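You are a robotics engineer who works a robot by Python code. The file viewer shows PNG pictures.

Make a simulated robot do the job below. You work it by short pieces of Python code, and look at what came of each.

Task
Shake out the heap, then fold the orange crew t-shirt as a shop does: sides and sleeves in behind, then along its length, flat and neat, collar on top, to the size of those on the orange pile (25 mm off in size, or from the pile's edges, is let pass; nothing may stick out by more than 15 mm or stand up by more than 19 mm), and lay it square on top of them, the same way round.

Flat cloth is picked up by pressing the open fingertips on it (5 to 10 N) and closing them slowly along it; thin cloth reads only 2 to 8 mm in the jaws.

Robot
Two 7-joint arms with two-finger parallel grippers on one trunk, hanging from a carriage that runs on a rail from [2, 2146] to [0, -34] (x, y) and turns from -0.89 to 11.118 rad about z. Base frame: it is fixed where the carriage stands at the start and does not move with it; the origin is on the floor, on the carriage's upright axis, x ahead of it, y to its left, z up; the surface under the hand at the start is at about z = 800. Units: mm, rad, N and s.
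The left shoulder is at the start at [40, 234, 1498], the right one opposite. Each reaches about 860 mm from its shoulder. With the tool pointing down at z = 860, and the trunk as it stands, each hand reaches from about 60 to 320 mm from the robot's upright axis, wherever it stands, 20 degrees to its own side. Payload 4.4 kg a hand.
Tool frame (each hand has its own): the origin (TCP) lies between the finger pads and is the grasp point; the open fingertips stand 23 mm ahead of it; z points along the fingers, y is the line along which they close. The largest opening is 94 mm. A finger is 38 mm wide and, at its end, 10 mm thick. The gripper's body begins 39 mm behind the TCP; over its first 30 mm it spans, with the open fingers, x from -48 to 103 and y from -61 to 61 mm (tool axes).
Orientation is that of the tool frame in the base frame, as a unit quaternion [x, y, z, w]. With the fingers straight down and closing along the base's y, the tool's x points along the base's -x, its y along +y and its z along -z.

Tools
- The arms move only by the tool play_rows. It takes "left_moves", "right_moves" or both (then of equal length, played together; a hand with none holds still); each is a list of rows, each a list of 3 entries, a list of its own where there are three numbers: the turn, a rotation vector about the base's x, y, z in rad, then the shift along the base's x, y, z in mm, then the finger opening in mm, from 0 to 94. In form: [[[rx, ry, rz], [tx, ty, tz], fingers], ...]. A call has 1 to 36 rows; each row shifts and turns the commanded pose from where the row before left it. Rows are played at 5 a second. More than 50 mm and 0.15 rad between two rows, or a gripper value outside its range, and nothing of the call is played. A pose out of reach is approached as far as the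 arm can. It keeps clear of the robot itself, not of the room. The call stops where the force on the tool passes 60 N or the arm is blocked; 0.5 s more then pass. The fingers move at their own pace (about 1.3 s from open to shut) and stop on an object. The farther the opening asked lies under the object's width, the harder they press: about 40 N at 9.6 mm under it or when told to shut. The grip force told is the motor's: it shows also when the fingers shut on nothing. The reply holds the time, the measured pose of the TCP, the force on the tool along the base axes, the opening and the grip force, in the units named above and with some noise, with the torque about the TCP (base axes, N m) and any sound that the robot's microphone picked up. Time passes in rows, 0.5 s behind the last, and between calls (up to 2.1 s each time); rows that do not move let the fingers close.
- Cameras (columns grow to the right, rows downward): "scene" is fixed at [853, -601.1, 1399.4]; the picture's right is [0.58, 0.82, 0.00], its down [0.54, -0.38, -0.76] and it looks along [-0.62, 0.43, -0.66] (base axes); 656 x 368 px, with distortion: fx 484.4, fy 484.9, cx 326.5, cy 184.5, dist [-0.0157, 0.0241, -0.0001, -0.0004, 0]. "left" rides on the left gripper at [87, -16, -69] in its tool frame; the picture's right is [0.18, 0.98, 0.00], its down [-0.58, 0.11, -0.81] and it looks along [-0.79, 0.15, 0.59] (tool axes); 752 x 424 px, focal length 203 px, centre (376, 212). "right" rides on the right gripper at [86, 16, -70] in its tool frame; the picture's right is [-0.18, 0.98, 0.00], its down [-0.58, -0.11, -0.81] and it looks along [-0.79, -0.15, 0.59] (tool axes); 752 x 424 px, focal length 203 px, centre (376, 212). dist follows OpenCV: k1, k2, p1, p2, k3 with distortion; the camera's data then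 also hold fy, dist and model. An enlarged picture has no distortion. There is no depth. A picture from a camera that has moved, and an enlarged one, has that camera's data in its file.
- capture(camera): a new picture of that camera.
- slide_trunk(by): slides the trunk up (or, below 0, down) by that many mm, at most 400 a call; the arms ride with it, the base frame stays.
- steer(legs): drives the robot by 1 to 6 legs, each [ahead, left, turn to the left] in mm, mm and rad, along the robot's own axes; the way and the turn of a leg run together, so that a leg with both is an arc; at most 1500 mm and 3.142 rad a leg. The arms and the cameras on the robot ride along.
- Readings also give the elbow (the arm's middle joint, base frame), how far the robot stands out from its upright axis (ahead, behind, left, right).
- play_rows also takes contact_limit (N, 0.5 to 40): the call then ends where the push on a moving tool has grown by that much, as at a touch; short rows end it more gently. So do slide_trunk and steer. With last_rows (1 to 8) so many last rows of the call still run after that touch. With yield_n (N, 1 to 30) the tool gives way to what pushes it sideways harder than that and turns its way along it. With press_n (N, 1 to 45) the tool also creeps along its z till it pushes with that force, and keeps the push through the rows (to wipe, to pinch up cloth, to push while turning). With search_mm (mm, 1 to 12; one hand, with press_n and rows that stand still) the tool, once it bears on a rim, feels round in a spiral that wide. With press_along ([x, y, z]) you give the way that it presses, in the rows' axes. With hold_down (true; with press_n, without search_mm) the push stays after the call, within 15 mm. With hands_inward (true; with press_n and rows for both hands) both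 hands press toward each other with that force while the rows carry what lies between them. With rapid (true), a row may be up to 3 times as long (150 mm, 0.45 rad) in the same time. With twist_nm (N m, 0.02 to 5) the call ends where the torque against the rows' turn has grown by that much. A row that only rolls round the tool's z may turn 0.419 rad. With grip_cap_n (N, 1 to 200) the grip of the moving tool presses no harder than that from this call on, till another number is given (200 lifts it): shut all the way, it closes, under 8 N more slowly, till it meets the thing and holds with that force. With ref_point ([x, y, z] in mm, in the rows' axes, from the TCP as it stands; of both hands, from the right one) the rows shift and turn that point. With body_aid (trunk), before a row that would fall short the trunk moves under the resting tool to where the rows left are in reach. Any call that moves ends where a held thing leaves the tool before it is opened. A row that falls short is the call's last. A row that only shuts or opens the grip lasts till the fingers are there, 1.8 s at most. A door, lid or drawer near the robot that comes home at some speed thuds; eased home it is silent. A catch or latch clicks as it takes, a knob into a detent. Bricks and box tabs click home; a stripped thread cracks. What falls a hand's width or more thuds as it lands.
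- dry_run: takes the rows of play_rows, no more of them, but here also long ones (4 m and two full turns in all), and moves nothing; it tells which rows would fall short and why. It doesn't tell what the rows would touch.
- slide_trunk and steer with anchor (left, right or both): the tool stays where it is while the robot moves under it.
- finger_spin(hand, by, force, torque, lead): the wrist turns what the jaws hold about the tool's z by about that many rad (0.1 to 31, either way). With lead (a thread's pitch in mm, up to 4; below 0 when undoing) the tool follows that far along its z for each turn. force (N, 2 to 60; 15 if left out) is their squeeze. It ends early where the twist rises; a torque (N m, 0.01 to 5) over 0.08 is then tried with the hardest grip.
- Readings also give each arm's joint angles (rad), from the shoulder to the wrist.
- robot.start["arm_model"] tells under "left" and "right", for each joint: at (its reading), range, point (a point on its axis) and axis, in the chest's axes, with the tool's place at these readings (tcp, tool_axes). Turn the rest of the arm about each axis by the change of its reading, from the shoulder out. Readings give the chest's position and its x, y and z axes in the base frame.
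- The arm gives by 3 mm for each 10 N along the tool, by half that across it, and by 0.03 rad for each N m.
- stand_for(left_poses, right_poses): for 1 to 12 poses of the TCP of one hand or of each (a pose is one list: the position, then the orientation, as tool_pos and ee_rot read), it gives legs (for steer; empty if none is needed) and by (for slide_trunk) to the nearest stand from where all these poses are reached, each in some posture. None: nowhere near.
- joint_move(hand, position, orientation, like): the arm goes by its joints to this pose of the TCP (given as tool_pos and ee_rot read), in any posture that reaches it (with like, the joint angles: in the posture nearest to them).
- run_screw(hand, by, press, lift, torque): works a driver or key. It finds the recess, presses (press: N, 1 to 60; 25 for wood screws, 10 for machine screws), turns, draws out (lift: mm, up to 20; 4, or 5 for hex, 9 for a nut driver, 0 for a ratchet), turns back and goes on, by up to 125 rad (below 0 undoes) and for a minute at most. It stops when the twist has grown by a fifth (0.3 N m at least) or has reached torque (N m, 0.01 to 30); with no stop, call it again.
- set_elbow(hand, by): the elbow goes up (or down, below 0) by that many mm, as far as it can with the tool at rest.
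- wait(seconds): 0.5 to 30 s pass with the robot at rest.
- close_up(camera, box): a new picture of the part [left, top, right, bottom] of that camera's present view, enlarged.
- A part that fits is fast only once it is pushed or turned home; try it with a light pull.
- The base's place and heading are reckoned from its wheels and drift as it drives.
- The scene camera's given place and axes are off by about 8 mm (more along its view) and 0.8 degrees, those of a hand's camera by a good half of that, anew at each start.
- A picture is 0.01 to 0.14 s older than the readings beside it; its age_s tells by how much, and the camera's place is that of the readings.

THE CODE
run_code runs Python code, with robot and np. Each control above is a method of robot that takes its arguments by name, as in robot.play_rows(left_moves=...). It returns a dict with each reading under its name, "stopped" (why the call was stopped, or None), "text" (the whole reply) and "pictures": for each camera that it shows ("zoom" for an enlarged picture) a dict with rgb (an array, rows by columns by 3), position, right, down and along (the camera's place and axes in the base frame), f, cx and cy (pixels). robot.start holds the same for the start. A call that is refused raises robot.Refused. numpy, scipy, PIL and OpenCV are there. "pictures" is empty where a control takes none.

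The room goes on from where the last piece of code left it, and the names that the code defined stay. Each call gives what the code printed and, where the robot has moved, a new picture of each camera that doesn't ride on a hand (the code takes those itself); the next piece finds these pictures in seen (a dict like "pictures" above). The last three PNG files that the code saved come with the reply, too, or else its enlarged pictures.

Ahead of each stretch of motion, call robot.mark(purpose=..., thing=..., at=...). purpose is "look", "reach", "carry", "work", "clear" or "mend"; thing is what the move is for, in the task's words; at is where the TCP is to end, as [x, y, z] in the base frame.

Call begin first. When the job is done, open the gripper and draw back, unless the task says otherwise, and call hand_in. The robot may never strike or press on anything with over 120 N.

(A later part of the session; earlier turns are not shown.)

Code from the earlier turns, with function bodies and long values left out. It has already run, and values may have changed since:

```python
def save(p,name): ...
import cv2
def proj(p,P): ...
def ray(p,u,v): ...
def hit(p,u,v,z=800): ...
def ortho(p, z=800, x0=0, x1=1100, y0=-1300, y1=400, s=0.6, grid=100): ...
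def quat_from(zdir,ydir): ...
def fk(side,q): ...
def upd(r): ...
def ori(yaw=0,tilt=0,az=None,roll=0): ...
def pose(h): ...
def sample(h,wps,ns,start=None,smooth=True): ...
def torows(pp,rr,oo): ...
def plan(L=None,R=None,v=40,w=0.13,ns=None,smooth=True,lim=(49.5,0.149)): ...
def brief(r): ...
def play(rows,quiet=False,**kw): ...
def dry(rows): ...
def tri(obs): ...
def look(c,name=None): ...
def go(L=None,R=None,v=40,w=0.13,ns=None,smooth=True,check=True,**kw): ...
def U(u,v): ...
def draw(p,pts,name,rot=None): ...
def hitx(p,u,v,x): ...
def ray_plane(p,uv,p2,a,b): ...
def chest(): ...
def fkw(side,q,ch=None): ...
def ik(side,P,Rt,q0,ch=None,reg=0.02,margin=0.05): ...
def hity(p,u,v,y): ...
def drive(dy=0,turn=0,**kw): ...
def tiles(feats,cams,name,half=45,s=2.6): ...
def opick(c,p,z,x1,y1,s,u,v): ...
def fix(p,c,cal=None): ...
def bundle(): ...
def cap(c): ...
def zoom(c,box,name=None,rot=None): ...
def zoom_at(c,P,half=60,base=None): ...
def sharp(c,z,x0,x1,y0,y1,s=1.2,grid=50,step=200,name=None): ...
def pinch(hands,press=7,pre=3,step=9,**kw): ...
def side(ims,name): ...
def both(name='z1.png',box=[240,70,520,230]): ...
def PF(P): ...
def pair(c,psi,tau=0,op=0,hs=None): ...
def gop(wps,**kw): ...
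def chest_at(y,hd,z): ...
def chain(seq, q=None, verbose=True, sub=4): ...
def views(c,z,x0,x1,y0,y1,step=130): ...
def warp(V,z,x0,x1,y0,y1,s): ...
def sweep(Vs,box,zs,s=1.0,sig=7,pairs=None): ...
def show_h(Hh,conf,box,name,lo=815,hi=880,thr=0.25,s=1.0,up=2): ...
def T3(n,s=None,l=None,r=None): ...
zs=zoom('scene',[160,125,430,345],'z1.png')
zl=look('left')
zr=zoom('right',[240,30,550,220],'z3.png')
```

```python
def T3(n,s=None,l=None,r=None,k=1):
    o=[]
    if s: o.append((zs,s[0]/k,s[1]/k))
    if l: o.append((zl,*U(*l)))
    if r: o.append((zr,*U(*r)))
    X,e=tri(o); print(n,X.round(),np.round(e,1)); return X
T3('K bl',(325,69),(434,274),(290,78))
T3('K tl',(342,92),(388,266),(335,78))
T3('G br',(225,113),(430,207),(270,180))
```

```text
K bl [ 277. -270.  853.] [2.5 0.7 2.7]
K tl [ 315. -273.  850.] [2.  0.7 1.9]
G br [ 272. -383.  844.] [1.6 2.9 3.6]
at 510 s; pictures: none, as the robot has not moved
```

```python
robot.mark(purpose='work',thing='orange crew t-shirt, square it on the tray',at=[280,-420,856])
r=go(L=[((302,-232,900),ori(-90,0),90),((302,-232,860),None,90)],R=[((305,-430,905),ori(90,0),90),((302,-425,858),None,90)],v=[35,16])
z6=[[[0,0,0],[0,0,0],90]]*4+[[[0,0,0],[-3.5,0.5,0],90]]*6+[[[0,0,0],[0,0,0],90]]
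r=play({'left':z6,'right':z6},press_n=6)
zs=zoom('scene',[150,115,430,345],'z1.png'); look('left');look('right')
```

```text
dry 8 rows: every row is in reach
L [302.2, -232.4, 859.6] z[0.0, -0.0, -1.0] y[1.0, -0.0, 0.0] F[1.1, 0.0, 3.8] op 89.9 g 0.0 el [465.0, 44.0, 1086.0] q [1.44, 0.07, -1.8, 1.88, 1.36, -1.39, 0.63]
R [302.0, -424.8, 858.5] z[-0.0, 0.0, -1.0] y[-1.0, -0.0, 0.0] F[-1.9, 0.2, 0.9] op 89.6 g 0.0 el [69.0, -624.0, 1135.0] q [1.59, 1.0, -1.98, 2.12, 1.37, -1.23, -0.76]
t 512.4 base [4.5, -31.4, -0.353] chest 1143.8 stopped None ["left joints allow a turn about the tool's z of: [3.665, -2.618]", "right joints allow a turn about the tool's z of: [3.84, -2.269]"]
L [281.9, -229.7, 854.4] z[0.0, -0.0, -1.0] y[1.0, -0.0, 0.0] F[2.2, 1.3, 3.3] op 89.9 g 0.3 el [461.0, 36.0, 1079.0] q [1.42, 0.04, -1.81, 1.92, 1.34, -1.4, 0.69]
R [283.4, -422.4, 854.5] z[0.01, 0.0, -1.0] y[-1.0, 0.0, -0.01] F[0.1, -0.6, 5.2] op 89.6 g 0.8 el [55.0, -628.0, 1132.0] q [1.57, 1.04, -1.99, 2.18, 1.32, -1.23, -0.73]
t 515.0 base [4.5, -31.4, -0.353] chest 1143.9 stopped None ["left joints allow a turn about the tool's z of: [3.665, -2.618]", "right joints allow a turn about the tool's z of: [3.665, -2.269]"]
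at 515 s; pictures: scene, z1.png, left.png, right.png
```

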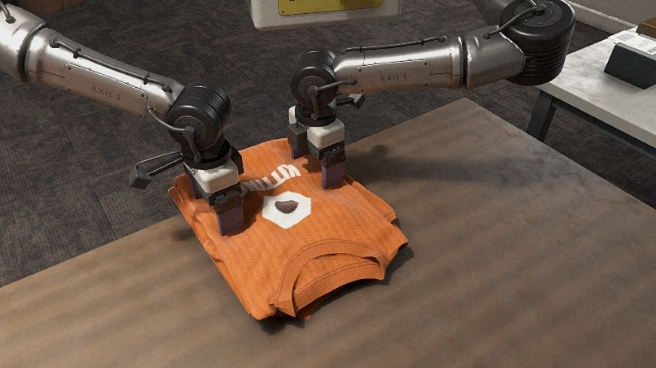

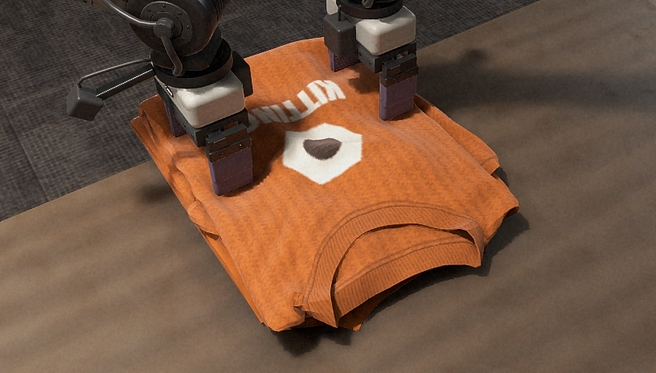

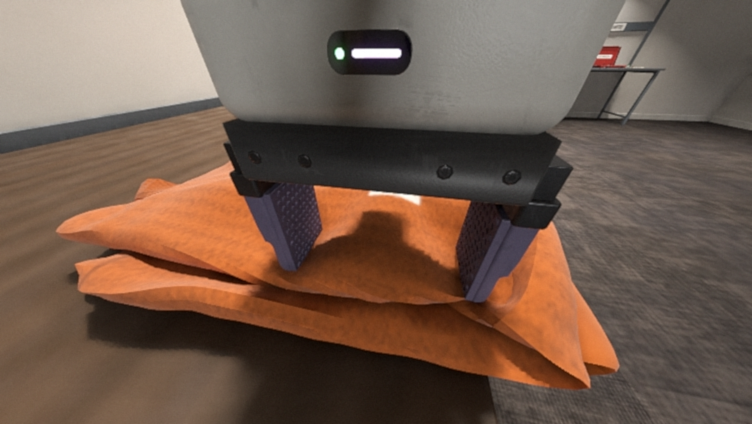

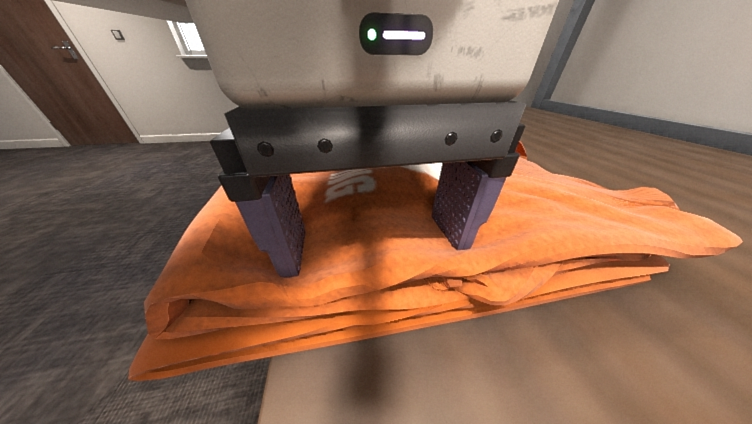

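```python
zl=cap('left');zr=cap('right')
for n,p,uv,z in [('slab L corner',zl,(618,370),813),('shirt L fold corner',zl,(590,387),826),('L shoulder',zl,(57,232),831),('L hem',zl,(78,280),833),
   ('slab R corner',zr,(130,378),813),('slab R sh',zr,(668,267),813),('shirt R fold',zr,(147,320),835),('R shoulder',zr,(741,240),834)]:
    print(n,hit(p,*U(*uv),z).round())
sharp('scene',832,130,620,-540,-130,s=1.8,name='z1.png')
```

```text
slab L corner [ 171. -194.  813.]
shirt L fold corner [ 197. -181.  826.]
L shoulder [ 508. -207.  831.]
L hem [ 438. -179.  833.]
slab R corner [ 168. -463.  813.]
slab R sh [ 482. -459.  813.]
shirt R fold [ 179. -451.  835.]
R shoulder [ 518. -460.  834.]
at 515 s; pictures: z1.png
```

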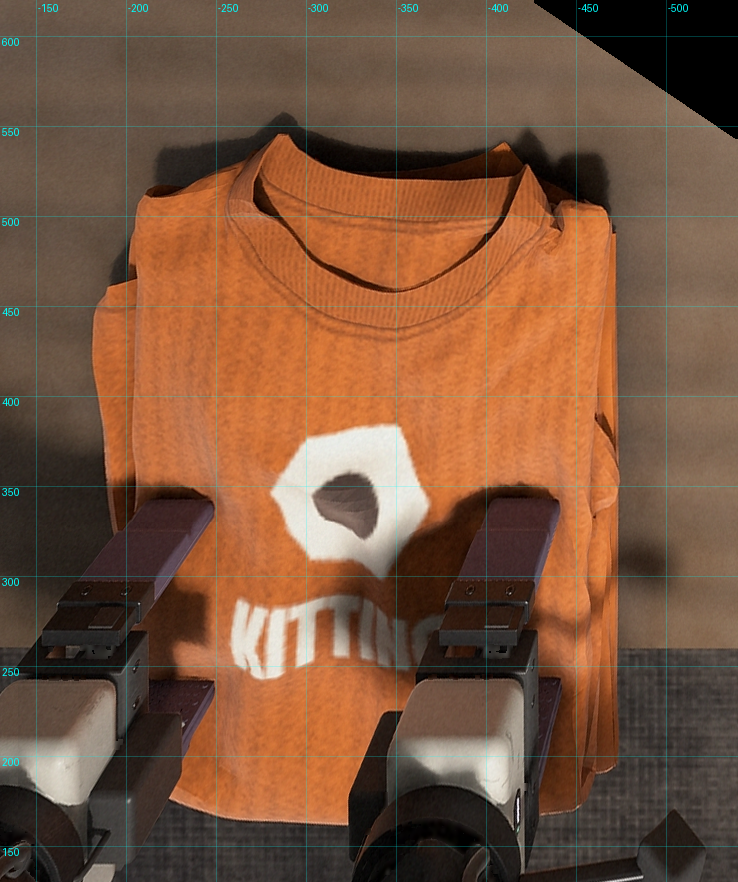

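```python
zL=[[[0,0,0],[-3.5,-0.3,0],90]]*4+[[[0,0,0],[0,0,0],90]]
zR=[[[0,0,0],[-3.0,-0.3,0],90]]*4+[[[0,0,0],[0,0,0],90]]
r=play({'left':zL,'right':zR},press_n=6)
pl,_=pose('left');pr,_=pose('right')
r=go(L=[(pl+[0,0,35],None,90),((330,-190,975),None,90)],R=[(pr+[0,0,35],None,90),((330,-490,975),None,90)],v=[18,35])
zs=zoom('scene',[150,115,430,345],'z1.png'); zl=look('left');zr=look('right')
```

```text
L [268.2, -230.6, 853.2] z[0.0, -0.0, -1.0] y[1.0, -0.0, 0.0] F[4.2, -0.6, 5.8] op 89.9 g 0.2 el [457.0, 28.0, 1076.0] q [1.41, 0.02, -1.81, 1.94, 1.33, -1.41, 0.73]
R [271.4, -423.5, 853.8] z[0.01, -0.0, -1.0] y[-1.0, 0.0, -0.01] F[1.2, -1.6, 6.7] op 89.6 g 0.6 el [44.0, -630.0, 1131.0] q [1.57, 1.07, -2.0, 2.21, 1.3, -1.23, -0.72]
t 516.6 base [4.5, -31.4, -0.353] chest 1143.9 stopped None ["left joints allow a turn about the tool's z of: [3.665, -2.443]", "right joints allow a turn about the tool's z of: [3.665, -2.269]"]
dry 6 rows: every row is in reach
L [329.6, -189.9, 973.9] z[0.0, 0.0, -1.0] y[1.0, -0.0, 0.0] F[0.3, -0.8, 1.7] op 89.9 g 0.0 el [485.0, 97.0, 1149.0] q [1.59, 0.22, -1.61, 2.04, 1.57, -1.53, 0.59]
R [327.0, -489.4, 972.1] z[-0.0, 0.0, -1.0] y[-1.0, -0.0, 0.0] F[-1.5, 0.1, -0.9] op 89.6 g 0.0 el [35.0, -631.0, 1178.0] q [1.79, 1.08, -1.87, 2.0, 1.62, -1.43, -1.02]
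t 519.3 base [4.5, -31.4, -0.353] chest 1143.1 stopped None ["left joints allow a turn about the tool's z of: [3.491, -2.269]", "right joints allow a turn about the tool's z of: [4.014, -1.92]"]
at 519 s; pictures: scene, z1.png, left.png, right.png
```

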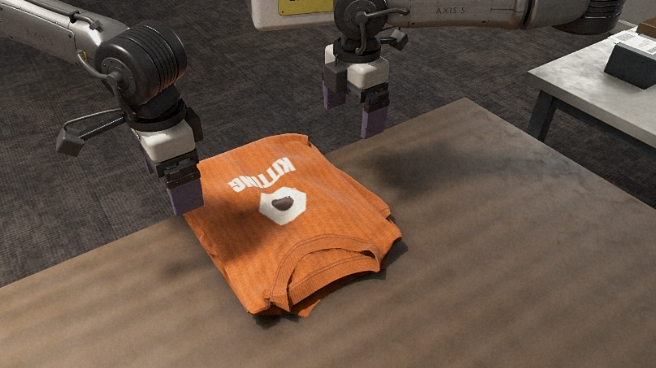

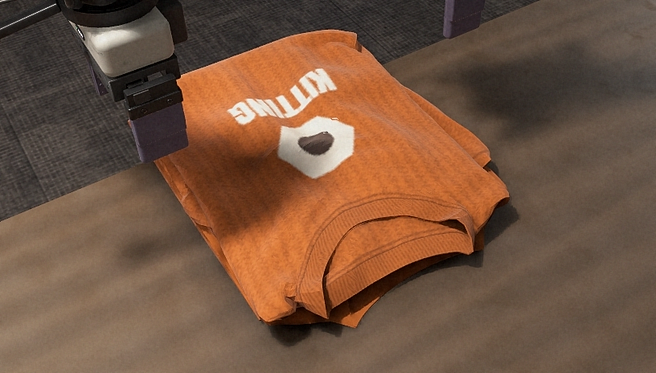

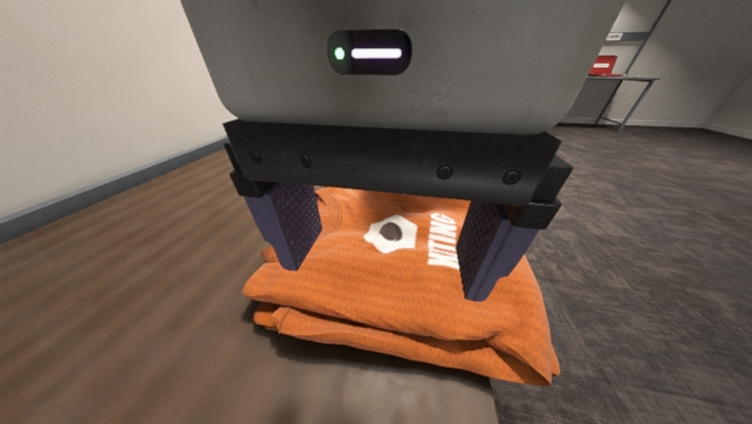

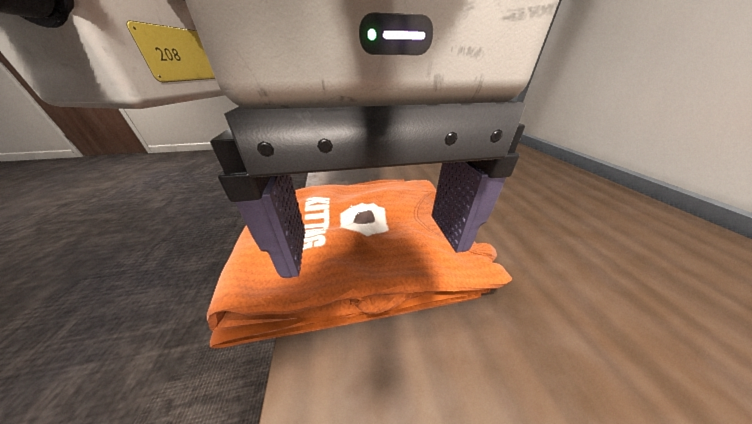

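```python
sharp('scene',838,130,620,-540,-130,s=1.8,name='z1.png')
zl=zoom('left',[180,30,520,250],'z2.png');zr=zoom('right',[225,65,555,255],'z3.png')
```

```text
at 519 s; pictures: z1.png, z2.png, z3.png
```

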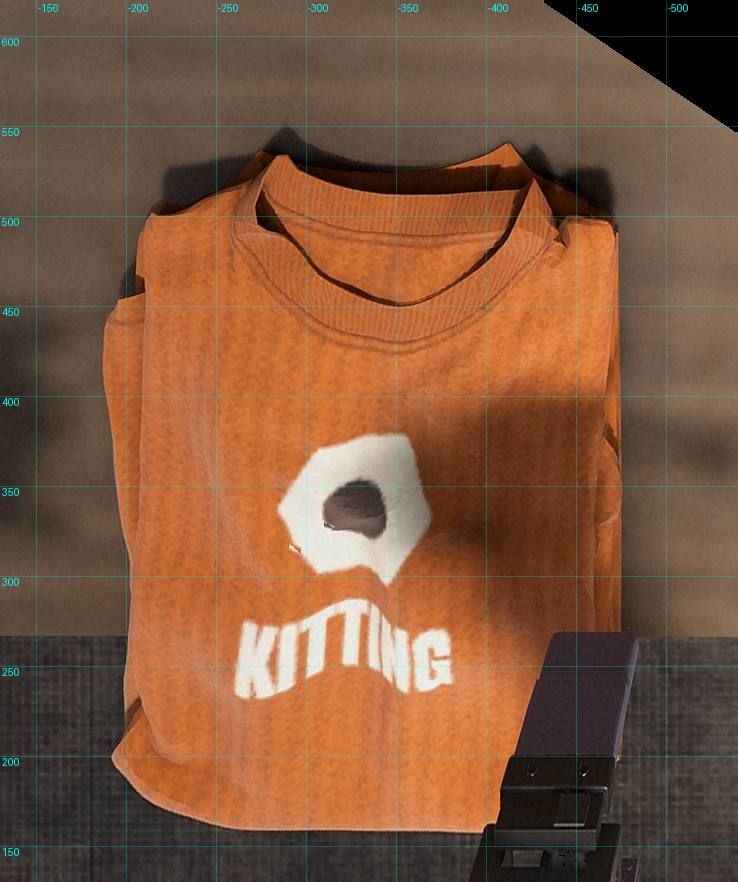

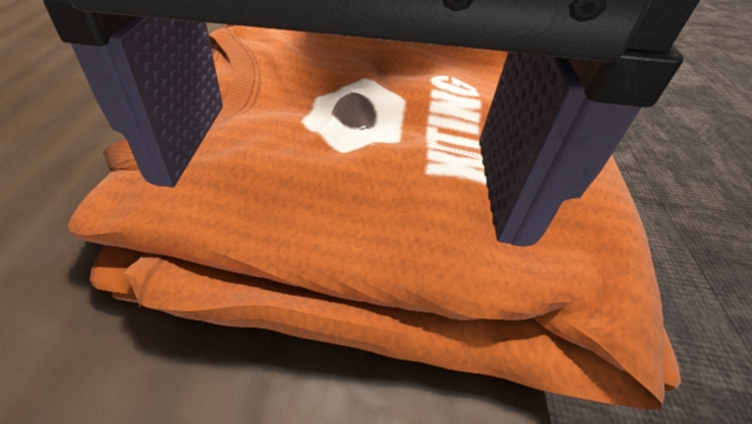

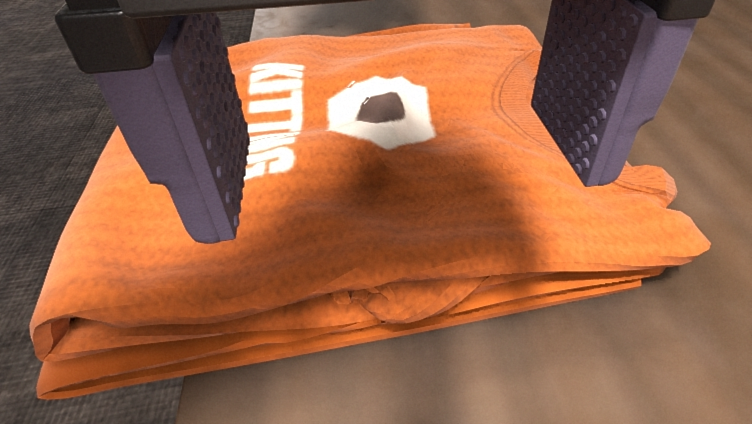

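```python
box=(150,560,-490,-170)
VA={c:views(c,845,*box,step=110) for c in('left','right')}
robot.mark(purpose='reach',thing='orange crew t-shirt, pat flat',at=[215,-420,865])
r=go(L=[((288,-192,972),None,90)],R=[((286,-488,970),None,90)],v=25)
VB={c:views(c,845,*box,step=110) for c in('left','right')}
def sweep(Vs,box,zs,s=1.0,sig=7):
    C=[]
    for z in zs:
        G=[]
        for V in Vs:
            A=warp(V,z,*box,s); g=np.log(A.sum(2)+20); m=((A[...,0]>A[...,2]+8)&(A.sum(2)>60)).astype(np.float32)
            m=cv2.erode(m,np.ones((3,3)))
            g=cv2.GaussianBlur(g,(0,0),0.8*s)-cv2.GaussianBlur(g,(0,0),3.5*s)
            g=g/np.sqrt(cv2.GaussianBlur(g*g,(0,0),3*s)+2e-5)
            G.append(g*m)
        C.append(cv2.GaussianBlur(G[0]*G[1],(0,0),sig*s))
    C=np.array(C); k=C.argmax(0)
    return np.array(zs)[k],C.max(0),C
HM={}
ims=[]
for c in('left','right'):
    HM[c]=sweep([VA[c],VB[c]],box,np.arange(790,890,1.5),sig=6)
    ims.append(show_h(HM[c][0],HM[c][1],box,'tmp.png',lo=795,hi=875,thr=0.3))
side(ims,'z1.png')
```

```text
dry 2 rows: every row is in reach
L [288.1, -191.7, 971.5] z[0.0, 0.0, -1.0] y[1.0, -0.0, 0.0] F[2.0, -1.0, 2.1] op 89.9 g 0.1 el [479.0, 72.0, 1151.0] q [1.58, 0.15, -1.62, 2.1, 1.56, -1.52, 0.72]
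R [286.5, -487.9, 969.5] z[-0.0, 0.0, -1.0] y[-1.0, -0.0, 0.0] F[-1.6, -1.6, -0.2] op 89.6 g 0.0 el [-1.0, -637.0, 1174.0] q [1.79, 1.19, -1.88, 2.12, 1.59, -1.44, -1.0]
t 520.3 base [4.5, -31.4, -0.353] chest 1147.3 stopped None ["left joints allow a turn about the tool's z of: [3.665, -2.269]", "right joints allow a turn about the tool's z of: [4.014, -1.92]"]
at 520 s; pictures: scene, tmp.png, z1.png
```

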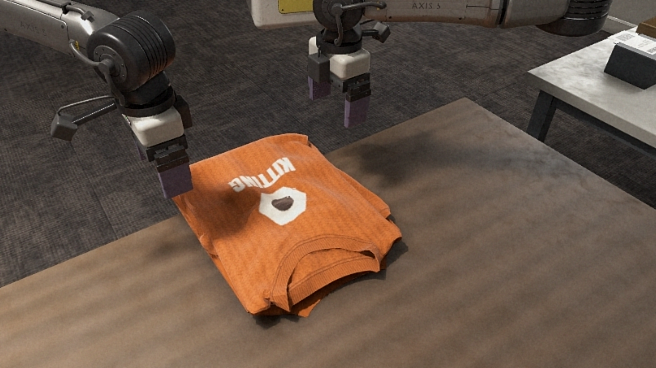

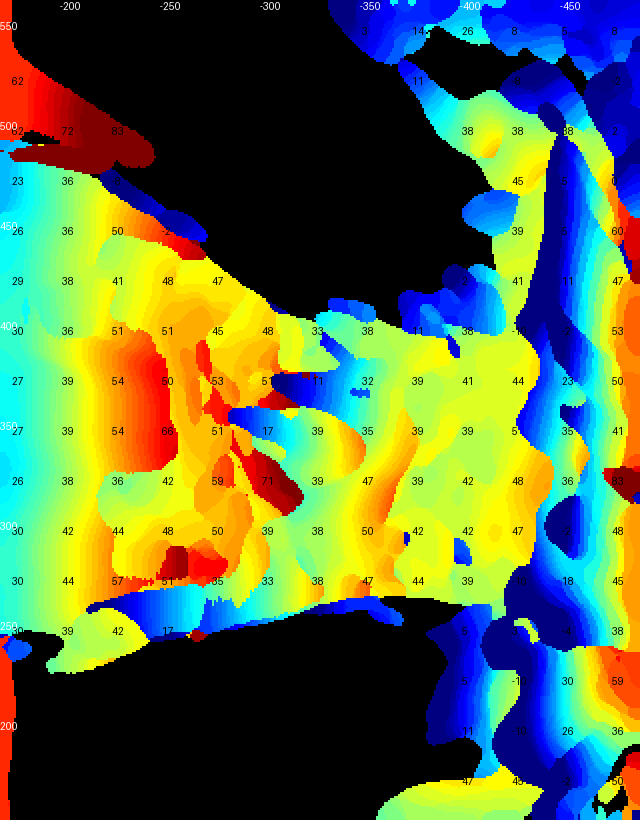

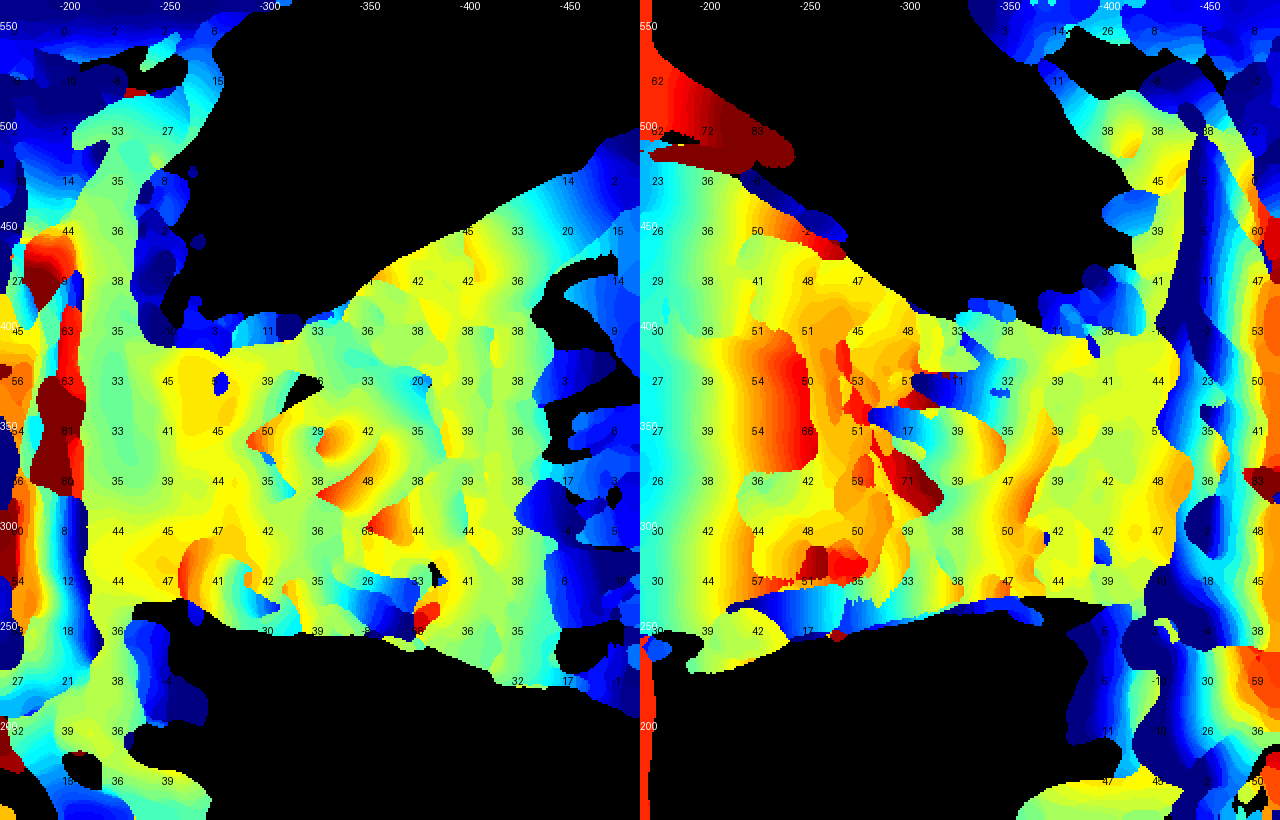

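```python
robot.mark(purpose='work',thing='orange crew t-shirt, pat flat',at=[241,-365,853])
hold=lambda n,o=90:[[[0,0,0],[0,0,0],o]]*n
r=go(L=[((246,-218,900),None,90),((244,-220,856),None,90)],R=[((243,-372,900),None,90),((241,-368,853),None,90)],v=[35,16])
r=play({'left':hold(6),'right':hold(6)},press_n=9)
zoom('scene',[150,115,430,345],'z1.png')
r=go(L=[((244,-224,888),None,90),((241,-284,888),None,90),((241,-290,854),None,90)],R=[((241,-372,888),None,90),((241,-426,888),None,90),((241,-430,855),None,90)],v=[18,32,16])
r=play({'left':hold(6),'right':hold(6)},press_n=9)
look('left');look('right')
```

```text
dry 8 rows: every row is in reach
L [244.1, -220.6, 856.9] z[0.0, 0.0, -1.0] y[1.0, -0.0, 0.0] F[0.5, 0.4, 4.2] op 89.9 g 0.0 el [454.0, 23.0, 1075.0] q [1.4, 0.01, -1.81, 2.0, 1.32, -1.42, 0.8]
R [241.0, -368.4, 854.6] z[0.0, 0.0, -1.0] y[-1.0, 0.0, 0.0] F[-0.8, 0.5, 4.5] op 89.2 g 0.0 el [67.0, -624.0, 1124.0] q [1.54, 1.0, -2.0, 2.36, 1.22, -1.27, -0.5]
t 522.4 base [4.5, -31.4, -0.353] chest 1144.5 stopped None ["left joints allow a turn about the tool's z of: [3.84, -2.443]", "right joints allow a turn about the tool's z of: [3.491, -2.618]"]
L [243.9, -220.5, 853.5] z[0.0, -0.0, -1.0] y[1.0, -0.0, 0.0] F[1.1, -1.7, 6.8] op 89.9 g 0.0 el [454.0, 24.0, 1073.0] q [1.4, 0.01, -1.82, 2.0, 1.31, -1.42, 0.8]
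R [241.1, -368.3, 853.3] z[0.0, 0.0, -1.0] y[-1.0, 0.0, -0.0] F[-1.0, 0.2, 7.9] op 89.2 g 0.1 el [67.0, -624.0, 1123.0] q [1.53, 1.0, -2.0, 2.36, 1.22, -1.26, -0.5]
t 523.8 base [4.5, -31.4, -0.353] chest 1144.3 stopped None ["left joints allow a turn about the tool's z of: [3.84, -2.443]", "right joints allow a turn about the tool's z of: [3.491, -2.618]"]
dry 7 rows: every row is in reach
L [240.7, -289.8, 854.7] z[0.0, 0.0, -1.0] y[1.0, -0.0, 0.0] F[0.2, 1.1, 9.3] op 89.9 g 0.0 el [426.0, -26.0, 1070.0] q [1.38, -0.14, -1.78, 1.75, 1.35, -1.43, 0.71]
R [241.1, -430.2, 855.0] z[-0.0, 0.0, -1.0] y[-1.0, -0.0, -0.0] F[-5.3, -0.7, 6.2] op 89.2 g 0.0 el [12.0, -636.0, 1127.0] q [1.54, 1.15, -1.98, 2.28, 1.27, -1.25, -0.74]
t 526.3 base [4.5, -31.3, -0.353] chest 1144.7 stopped None ["left joints allow a turn about the tool's z of: [3.665, -2.618]", "right joints allow a turn about the tool's z of: [3.665, -2.269]"]
L [240.9, -290.5, 854.8] z[0.01, 0.0, -1.0] y[1.0, -0.0, 0.01] F[0.5, 2.0, 8.6] op 89.9 g 0.0 el [426.0, -27.0, 1070.0] q [1.38, -0.15, -1.78, 1.75, 1.35, -1.44, 0.71]
R [241.6, -430.6, 853.5] z[0.01, 0.0, -1.0] y[-1.0, -0.0, -0.01] F[-5.8, -2.0, 10.4] op 89.2 g 0.1 el [12.0, -636.0, 1126.0] q [1.54, 1.15, -1.98, 2.28, 1.26, -1.25, -0.74]
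t 528.1 base [4.5, -31.4, -0.353] chest 1144.4 stopped None ["left joints allow a turn about the tool's z of: [3.665, -2.618]", "right joints allow a turn about the tool's z of: [3.665, -2.269]"]
at 529 s; pictures: scene, z1.png, left.png, right.png
```

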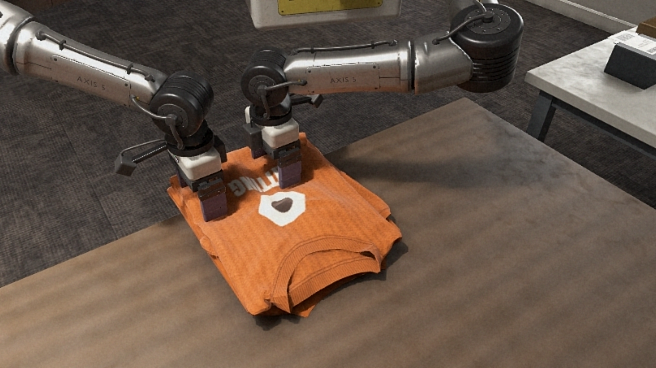

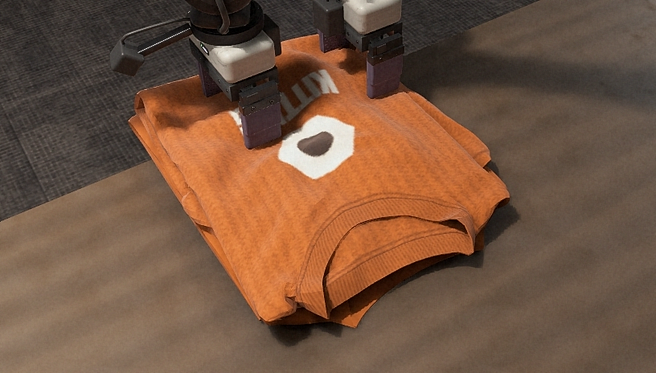

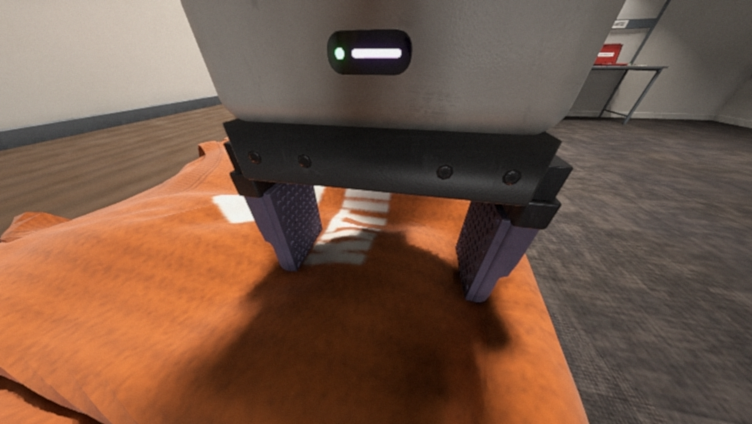

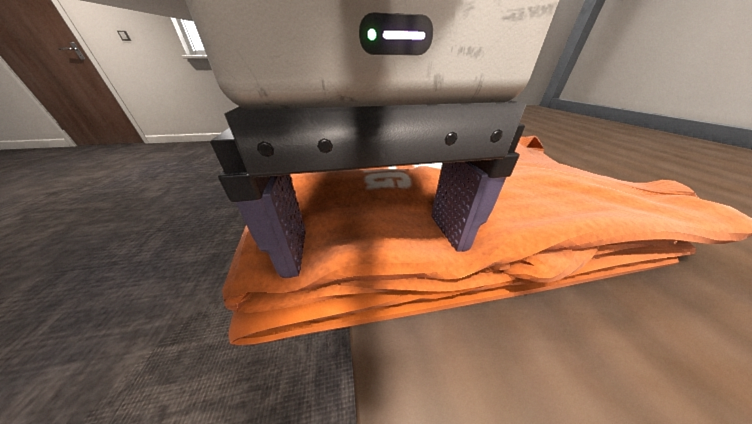

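```python
robot.mark(purpose='work',thing='orange crew t-shirt, pat flat',at=[395,-418,854])
r=go(L=[((245,-288,890),None,90),((385,-268,890),None,70),((390,-266,855),None,70)],R=[((245,-430,890),None,90),((390,-420,890),None,70),((395,-418,855),None,70)],v=[18,40,16])
r=play({'left':hold(6,70),'right':hold(6,70)},press_n=9)
robot.mark(purpose='clear',thing='orange crew t-shirt',at=[360,-420,1100])
r=go(L=[((390,-264,900),None,70),((370,-200,1060),ori(-90,22,az=-90),90)],R=[((395,-420,900),None,70),((370,-470,1060),ori(90,22,az=90),90)],v=[22,40])
zs=zoom('scene',[150,115,430,345],'z1.png'); zl=look('left');zr=look('right')
```

```text
dry 10 rows: every row is in reach
L [390.5, -265.6, 854.5] z[-0.0, 0.0, -1.0] y[1.0, -0.0, -0.0] F[-0.6, 0.1, 6.3] op 70.0 g 0.1 el [465.0, 47.0, 1080.0] q [1.41, 0.08, -1.74, 1.6, 1.41, -1.39, 0.32]
R [394.7, -417.0, 854.5] z[-0.0, 0.0, -1.0] y[-1.0, -0.0, 0.0] F[-2.8, -0.2, 6.5] op 70.3 g 0.1 el [140.0, -592.0, 1123.0] q [1.53, 0.79, -1.89, 1.82, 1.46, -1.25, -0.87]
t 531.8 base [4.5, -31.4, -0.353] chest 1144.0 stopped None ["left joints allow a turn about the tool's z of: [3.316, -2.967]", "right joints allow a turn about the tool's z of: [3.84, -2.094]"]
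L [390.9, -266.3, 853.3] z[-0.01, 0.0, -1.0] y[1.0, -0.0, -0.01] F[0.8, 1.9, 12.1] op 70.0 g 0.1 el [465.0, 46.0, 1078.0] q [1.41, 0.08, -1.74, 1.6, 1.41, -1.39, 0.32]
R [395.4, -417.2, 853.9] z[-0.0, 0.0, -1.0] y[-1.0, -0.0, 0.0] F[-2.0, -1.8, 8.9] op 70.3 g 0.0 el [141.0, -592.0, 1123.0] q [1.53, 0.79, -1.88, 1.82, 1.46, -1.25, -0.87]
t 533.5 base [4.5, -31.4, -0.353] chest 1143.7 stopped None ["left joints allow a turn about the tool's z of: [3.316, -2.967]", "right joints allow a turn about the tool's z of: [3.84, -2.094]"]
dry 8 rows: every row is in reach
L [368.6, -198.8, 1057.5] z[0.01, -0.37, -0.93] y[1.0, 0.0, 0.01] F[1.8, -0.6, 1.5] op 90.3 g 0.2 el [493.0, 161.0, 1164.0] q [1.62, 0.39, -1.42, 2.09, 1.51, -1.36, 0.5]
R [368.2, -469.9, 1056.9] z[0.0, 0.38, -0.93] y[-1.0, -0.0, -0.0] F[-3.9, 0.0, -1.1] op 90.3 g 0.1 el [56.0, -626.0, 1182.0] q [1.76, 1.03, -1.64, 1.77, 2.04, -1.49, -1.18]
t 535.6 base [4.5, -31.4, -0.353] chest 1143.0 stopped None ["left joints allow a turn about the tool's z of: [3.491, -2.443]", "right joints allow a turn about the tool's z of: [4.363, -1.92]"]
at 536 s; pictures: scene, z1.png, left.png, right.png
```

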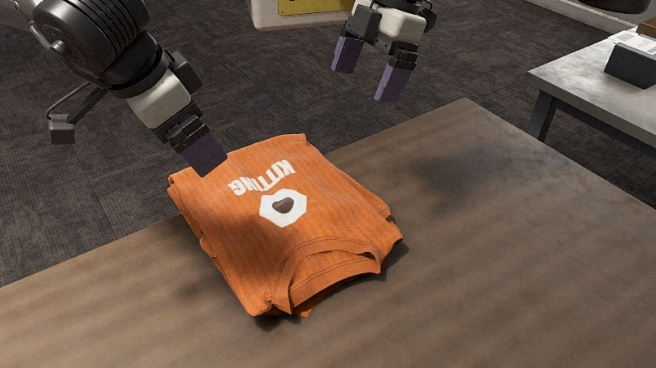

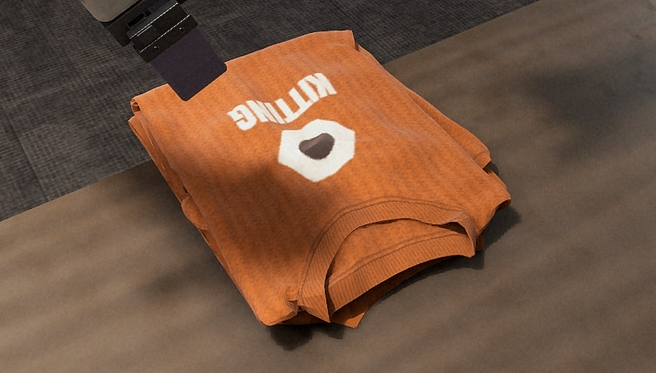

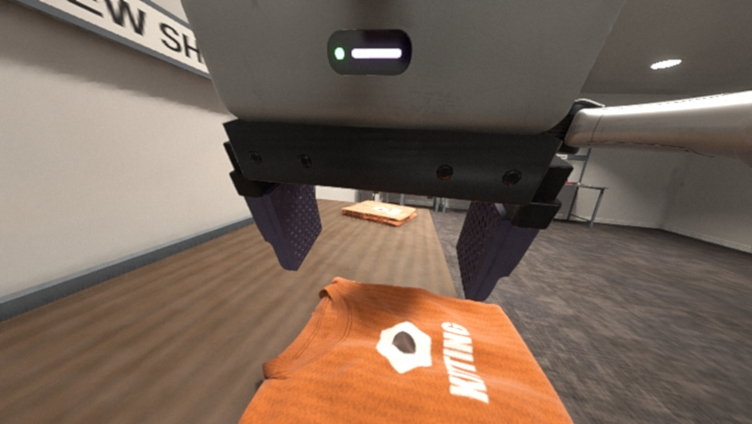

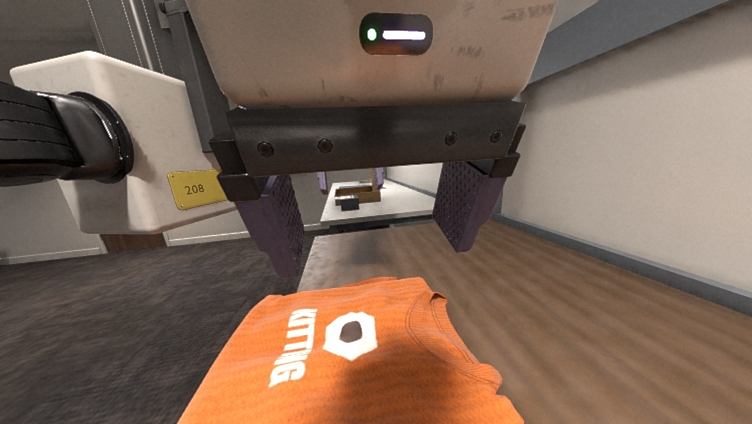

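```python
VA={c:views(c,840,*box,step=140) for c in('left','right')}
Cc=np.array([170.,-194,812]); d35=np.array([np.cos(np.radians(-35)),np.sin(np.radians(-35)),0])
G=Cc+19*d35; Rg=ori(55,90,az=-35)
qg0=np.array([0.64,1.06,-1.25,1.72,1.93,0.63,-2.36])
Pp=np.array([378.,-945,880]); Rp=ori(34.4,86,az=-55.6)
for yr,hd,cz in[(380,0.17,1144),(450,0.17,1144),(380,0.17,1050),(330,0.0,1144),(400,-0.35,1144),(450,0.17,1250)]:
    q,e1,e2=ik('right',G,Rg,qg0,ch=chest_at(yr,hd,cz),margin=0.1)
    _,_,pts=fkw('right',q,chest_at(yr,hd,cz))
    q2,f1,f2=ik('right',Pp,Rp,q,ch=chest_at(-31,0.17,1030),margin=0.1)
    _,_,pts2=fkw('right',q2,chest_at(-31,0.17,1030))
    print(yr,hd,cz,q.round(2),round(e1),round(e2,2),pts[3].round(),'| pile',q2.round(2),round(f1),round(f2,2),pts2[3].round())
zoom('right',[340,190,460,260],'z1.png')
```

```text
380 0.17 1144 [ 0.73  1.64 -2.47  2.05  2.22  1.91 -1.8 ] 8 0.06 [ 121. -217. 1131.] | pile [ 0.88  1.84 -1.68  1.22  2.66  0.65 -2.02] 0 0.0 [  86. -628. 1073.]
450 0.17 1144 [ 0.09  1.61 -1.89  1.84  2.31  1.9  -1.58] 0 0.0 [ 134. -145. 1127.] | pile [ 0.21  1.86 -1.32  1.22  2.71  0.74 -1.73] 0 0.0 [ 133. -619. 1106.]
380 0.17 1050 [ 0.41  1.87 -2.13  2.26  2.12  1.9  -1.85] 0 0.0 [  93. -213. 1120.] | pile [ 0.59  1.84 -1.53  1.22  2.68  0.69 -1.89] 0 0.0 [ 105. -625. 1089.]
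330 0.0 1144 [ 0.13  1.52 -1.67  2.14  2.11  1.89 -2.12] 0 0.0 [  44. -277. 1094.] | pile [ 0.33  1.85 -1.39  1.22  2.7   0.72 -1.78] 0 0.0 [ 123. -622. 1101.]
400 -0.35 1144 [ 0.35  1.43 -1.4   1.96  2.06  1.27 -2.25] 0 0.0 [-136. -190. 1067.] | pile [ 0.48  1.84 -1.46  1.22  2.68  0.7  -1.84] 0 0.0 [ 113. -624. 1094.]
450 0.17 1250 [-0.22  1.33 -1.53  1.51  2.32  1.82 -1.58] 0 0.0 [ 115. -129. 1133.] | pile [-0.1   1.89 -1.18  1.22  2.74  0.78 -1.58] 0 0.0 [ 161. -611. 1117.]
at 536 s; pictures: z1.png
```

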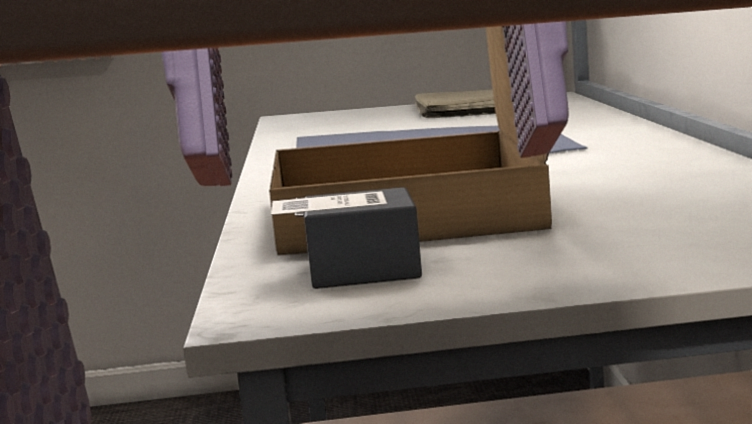

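```python
robot.mark(purpose='clear',thing='orange crew t-shirt',at=[318,-470,1060])
r=go(L=[((318,-198,1060),None,70)],R=[((318,-470,1060),None,80)],v=25)
VB={c:views(c,840,*box,step=140) for c in('left','right')}
ims=[]
for c in('left','right'):
    HM[c]=sweep([VA[c],VB[c]],box,np.arange(790,890,1.5),sig=6)
    ims.append(show_h(HM[c][0],HM[c][1],box,'z1.png',lo=795,hi=875,thr=0.3))
side(ims,'z1.png')
sharp('scene',838,130,620,-540,-130,s=1.8,name='z2.png')
```

```text
dry 3 rows: every row is in reach
L [318.0, -198.0, 1059.6] z[0.01, -0.37, -0.93] y[1.0, 0.0, 0.01] F[1.7, -1.6, 2.4] op 69.6 g 0.1 el [490.0, 138.0, 1175.0] q [1.65, 0.33, -1.43, 2.2, 1.49, -1.36, 0.67]
R [317.8, -470.5, 1060.2] z[0.01, 0.38, -0.93] y[-1.0, 0.0, -0.01] F[-0.5, -2.0, -1.4] op 80.1 g 0.1 el [9.0, -636.0, 1176.0] q [1.77, 1.16, -1.62, 1.93, 2.04, -1.5, -1.14]
t 536.7 base [4.5, -31.4, -0.353] chest 1142.6 stopped None ["left joints allow a turn about the tool's z of: [3.665, -2.269]", "right joints allow a turn about the tool's z of: [4.189, -1.92]"]
at 537 s; pictures: scene, z1.png, z2.png
```

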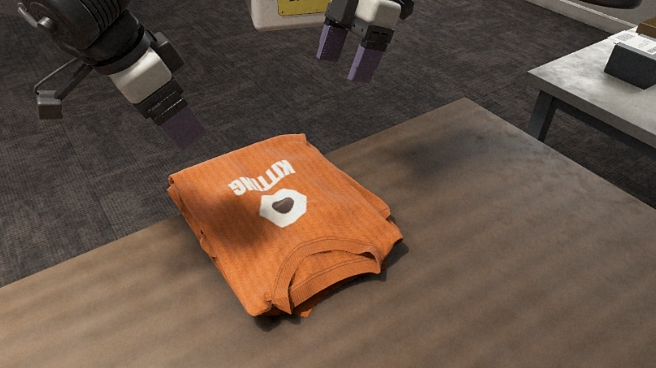

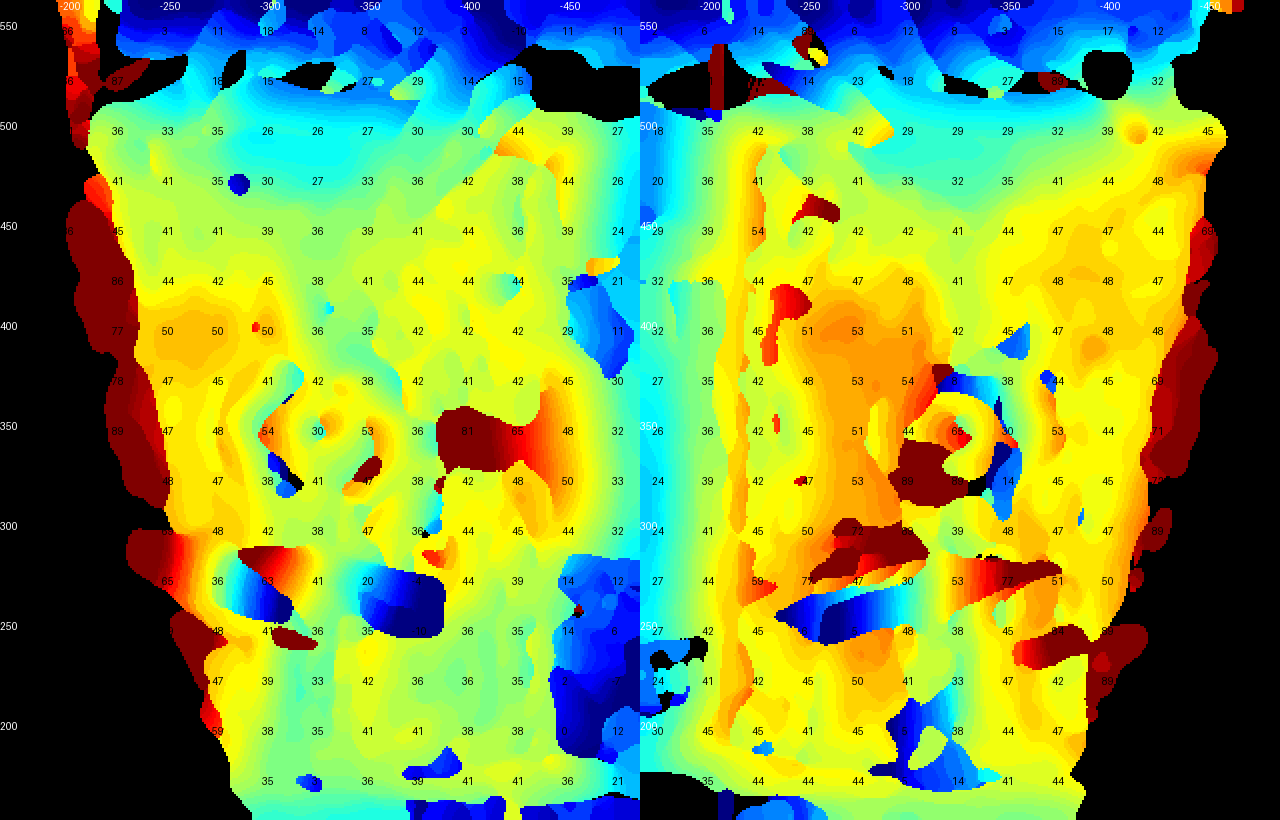

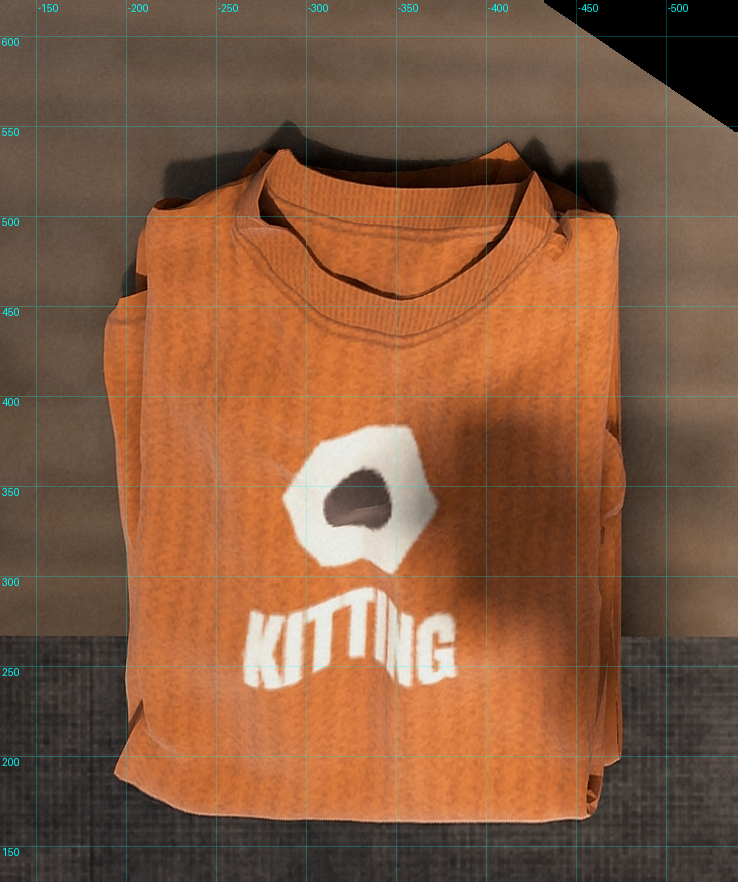

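```python
robot.mark(purpose='work',thing='orange crew t-shirt, line up the layers',at=[484,-416,848])
r=go(L=[((478,-240,905),ori(-90,0),4),((484,-243,852),None,0)],R=[((478,-436,905),ori(90,0),4),((484,-434,852),None,0)],v=[35,15])
zz=hold(4,0)+[[[0,0,0],[0,3.2,0],0]]*5+hold(1,0)
r=play({'left':zz,'right':zz},press_n=5)
look('left');look('right')
sharp('scene',838,130,620,-540,-130,s=1.8,name='z2.png')
```

```text
dry 11 rows: every row is in reach
L [483.7, -242.3, 851.9] z[-0.0, -0.0, -1.0] y[1.0, -0.0, 0.0] F[1.4, -0.2, 2.0] op 0.0 g 31.3 el [475.0, 78.0, 1079.0] q [1.41, 0.17, -1.72, 1.43, 1.44, -1.38, 0.07]
R [484.3, -433.1, 851.9] z[-0.01, 0.0, -1.0] y[-1.0, 0.0, 0.01] F[-3.4, -0.4, -1.1] op 0.0 g 31.9 el [199.0, -552.0, 1115.0] q [1.51, 0.6, -1.85, 1.44, 1.57, -1.26, -1.08]
t 539.7 base [4.5, -31.4, -0.353] chest 1143.0 stopped None ["left joints allow a turn about the tool's z of: [2.967, -2.967]", "right joints allow a turn about the tool's z of: [4.014, -1.92]"]
L [484.5, -227.9, 848.5] z[0.0, -0.01, -1.0] y[1.0, -0.0, 0.0] F[-0.4, -2.7, 5.0] op 0.0 g 30.9 el [479.0, 94.0, 1077.0] q [1.41, 0.21, -1.72, 1.48, 1.42, -1.37, 0.08]
R [485.9, -419.2, 847.7] z[-0.01, -0.0, -1.0] y[-1.0, 0.0, 0.01] F[-2.6, -3.8, 4.6] op 0.0 g 30.8 el [204.0, -547.0, 1111.0] q [1.5, 0.58, -1.84, 1.45, 1.55, -1.26, -1.04]
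t 541.9 base [4.5, -31.4, -0.353] chest 1143.0 stopped None ["left joints allow a turn about the tool's z of: [2.967, -2.967]", "right joints allow a turn about the tool's z of: [4.014, -1.92]"]
at 542 s; pictures: scene, left.png, right.png, z2.png
```

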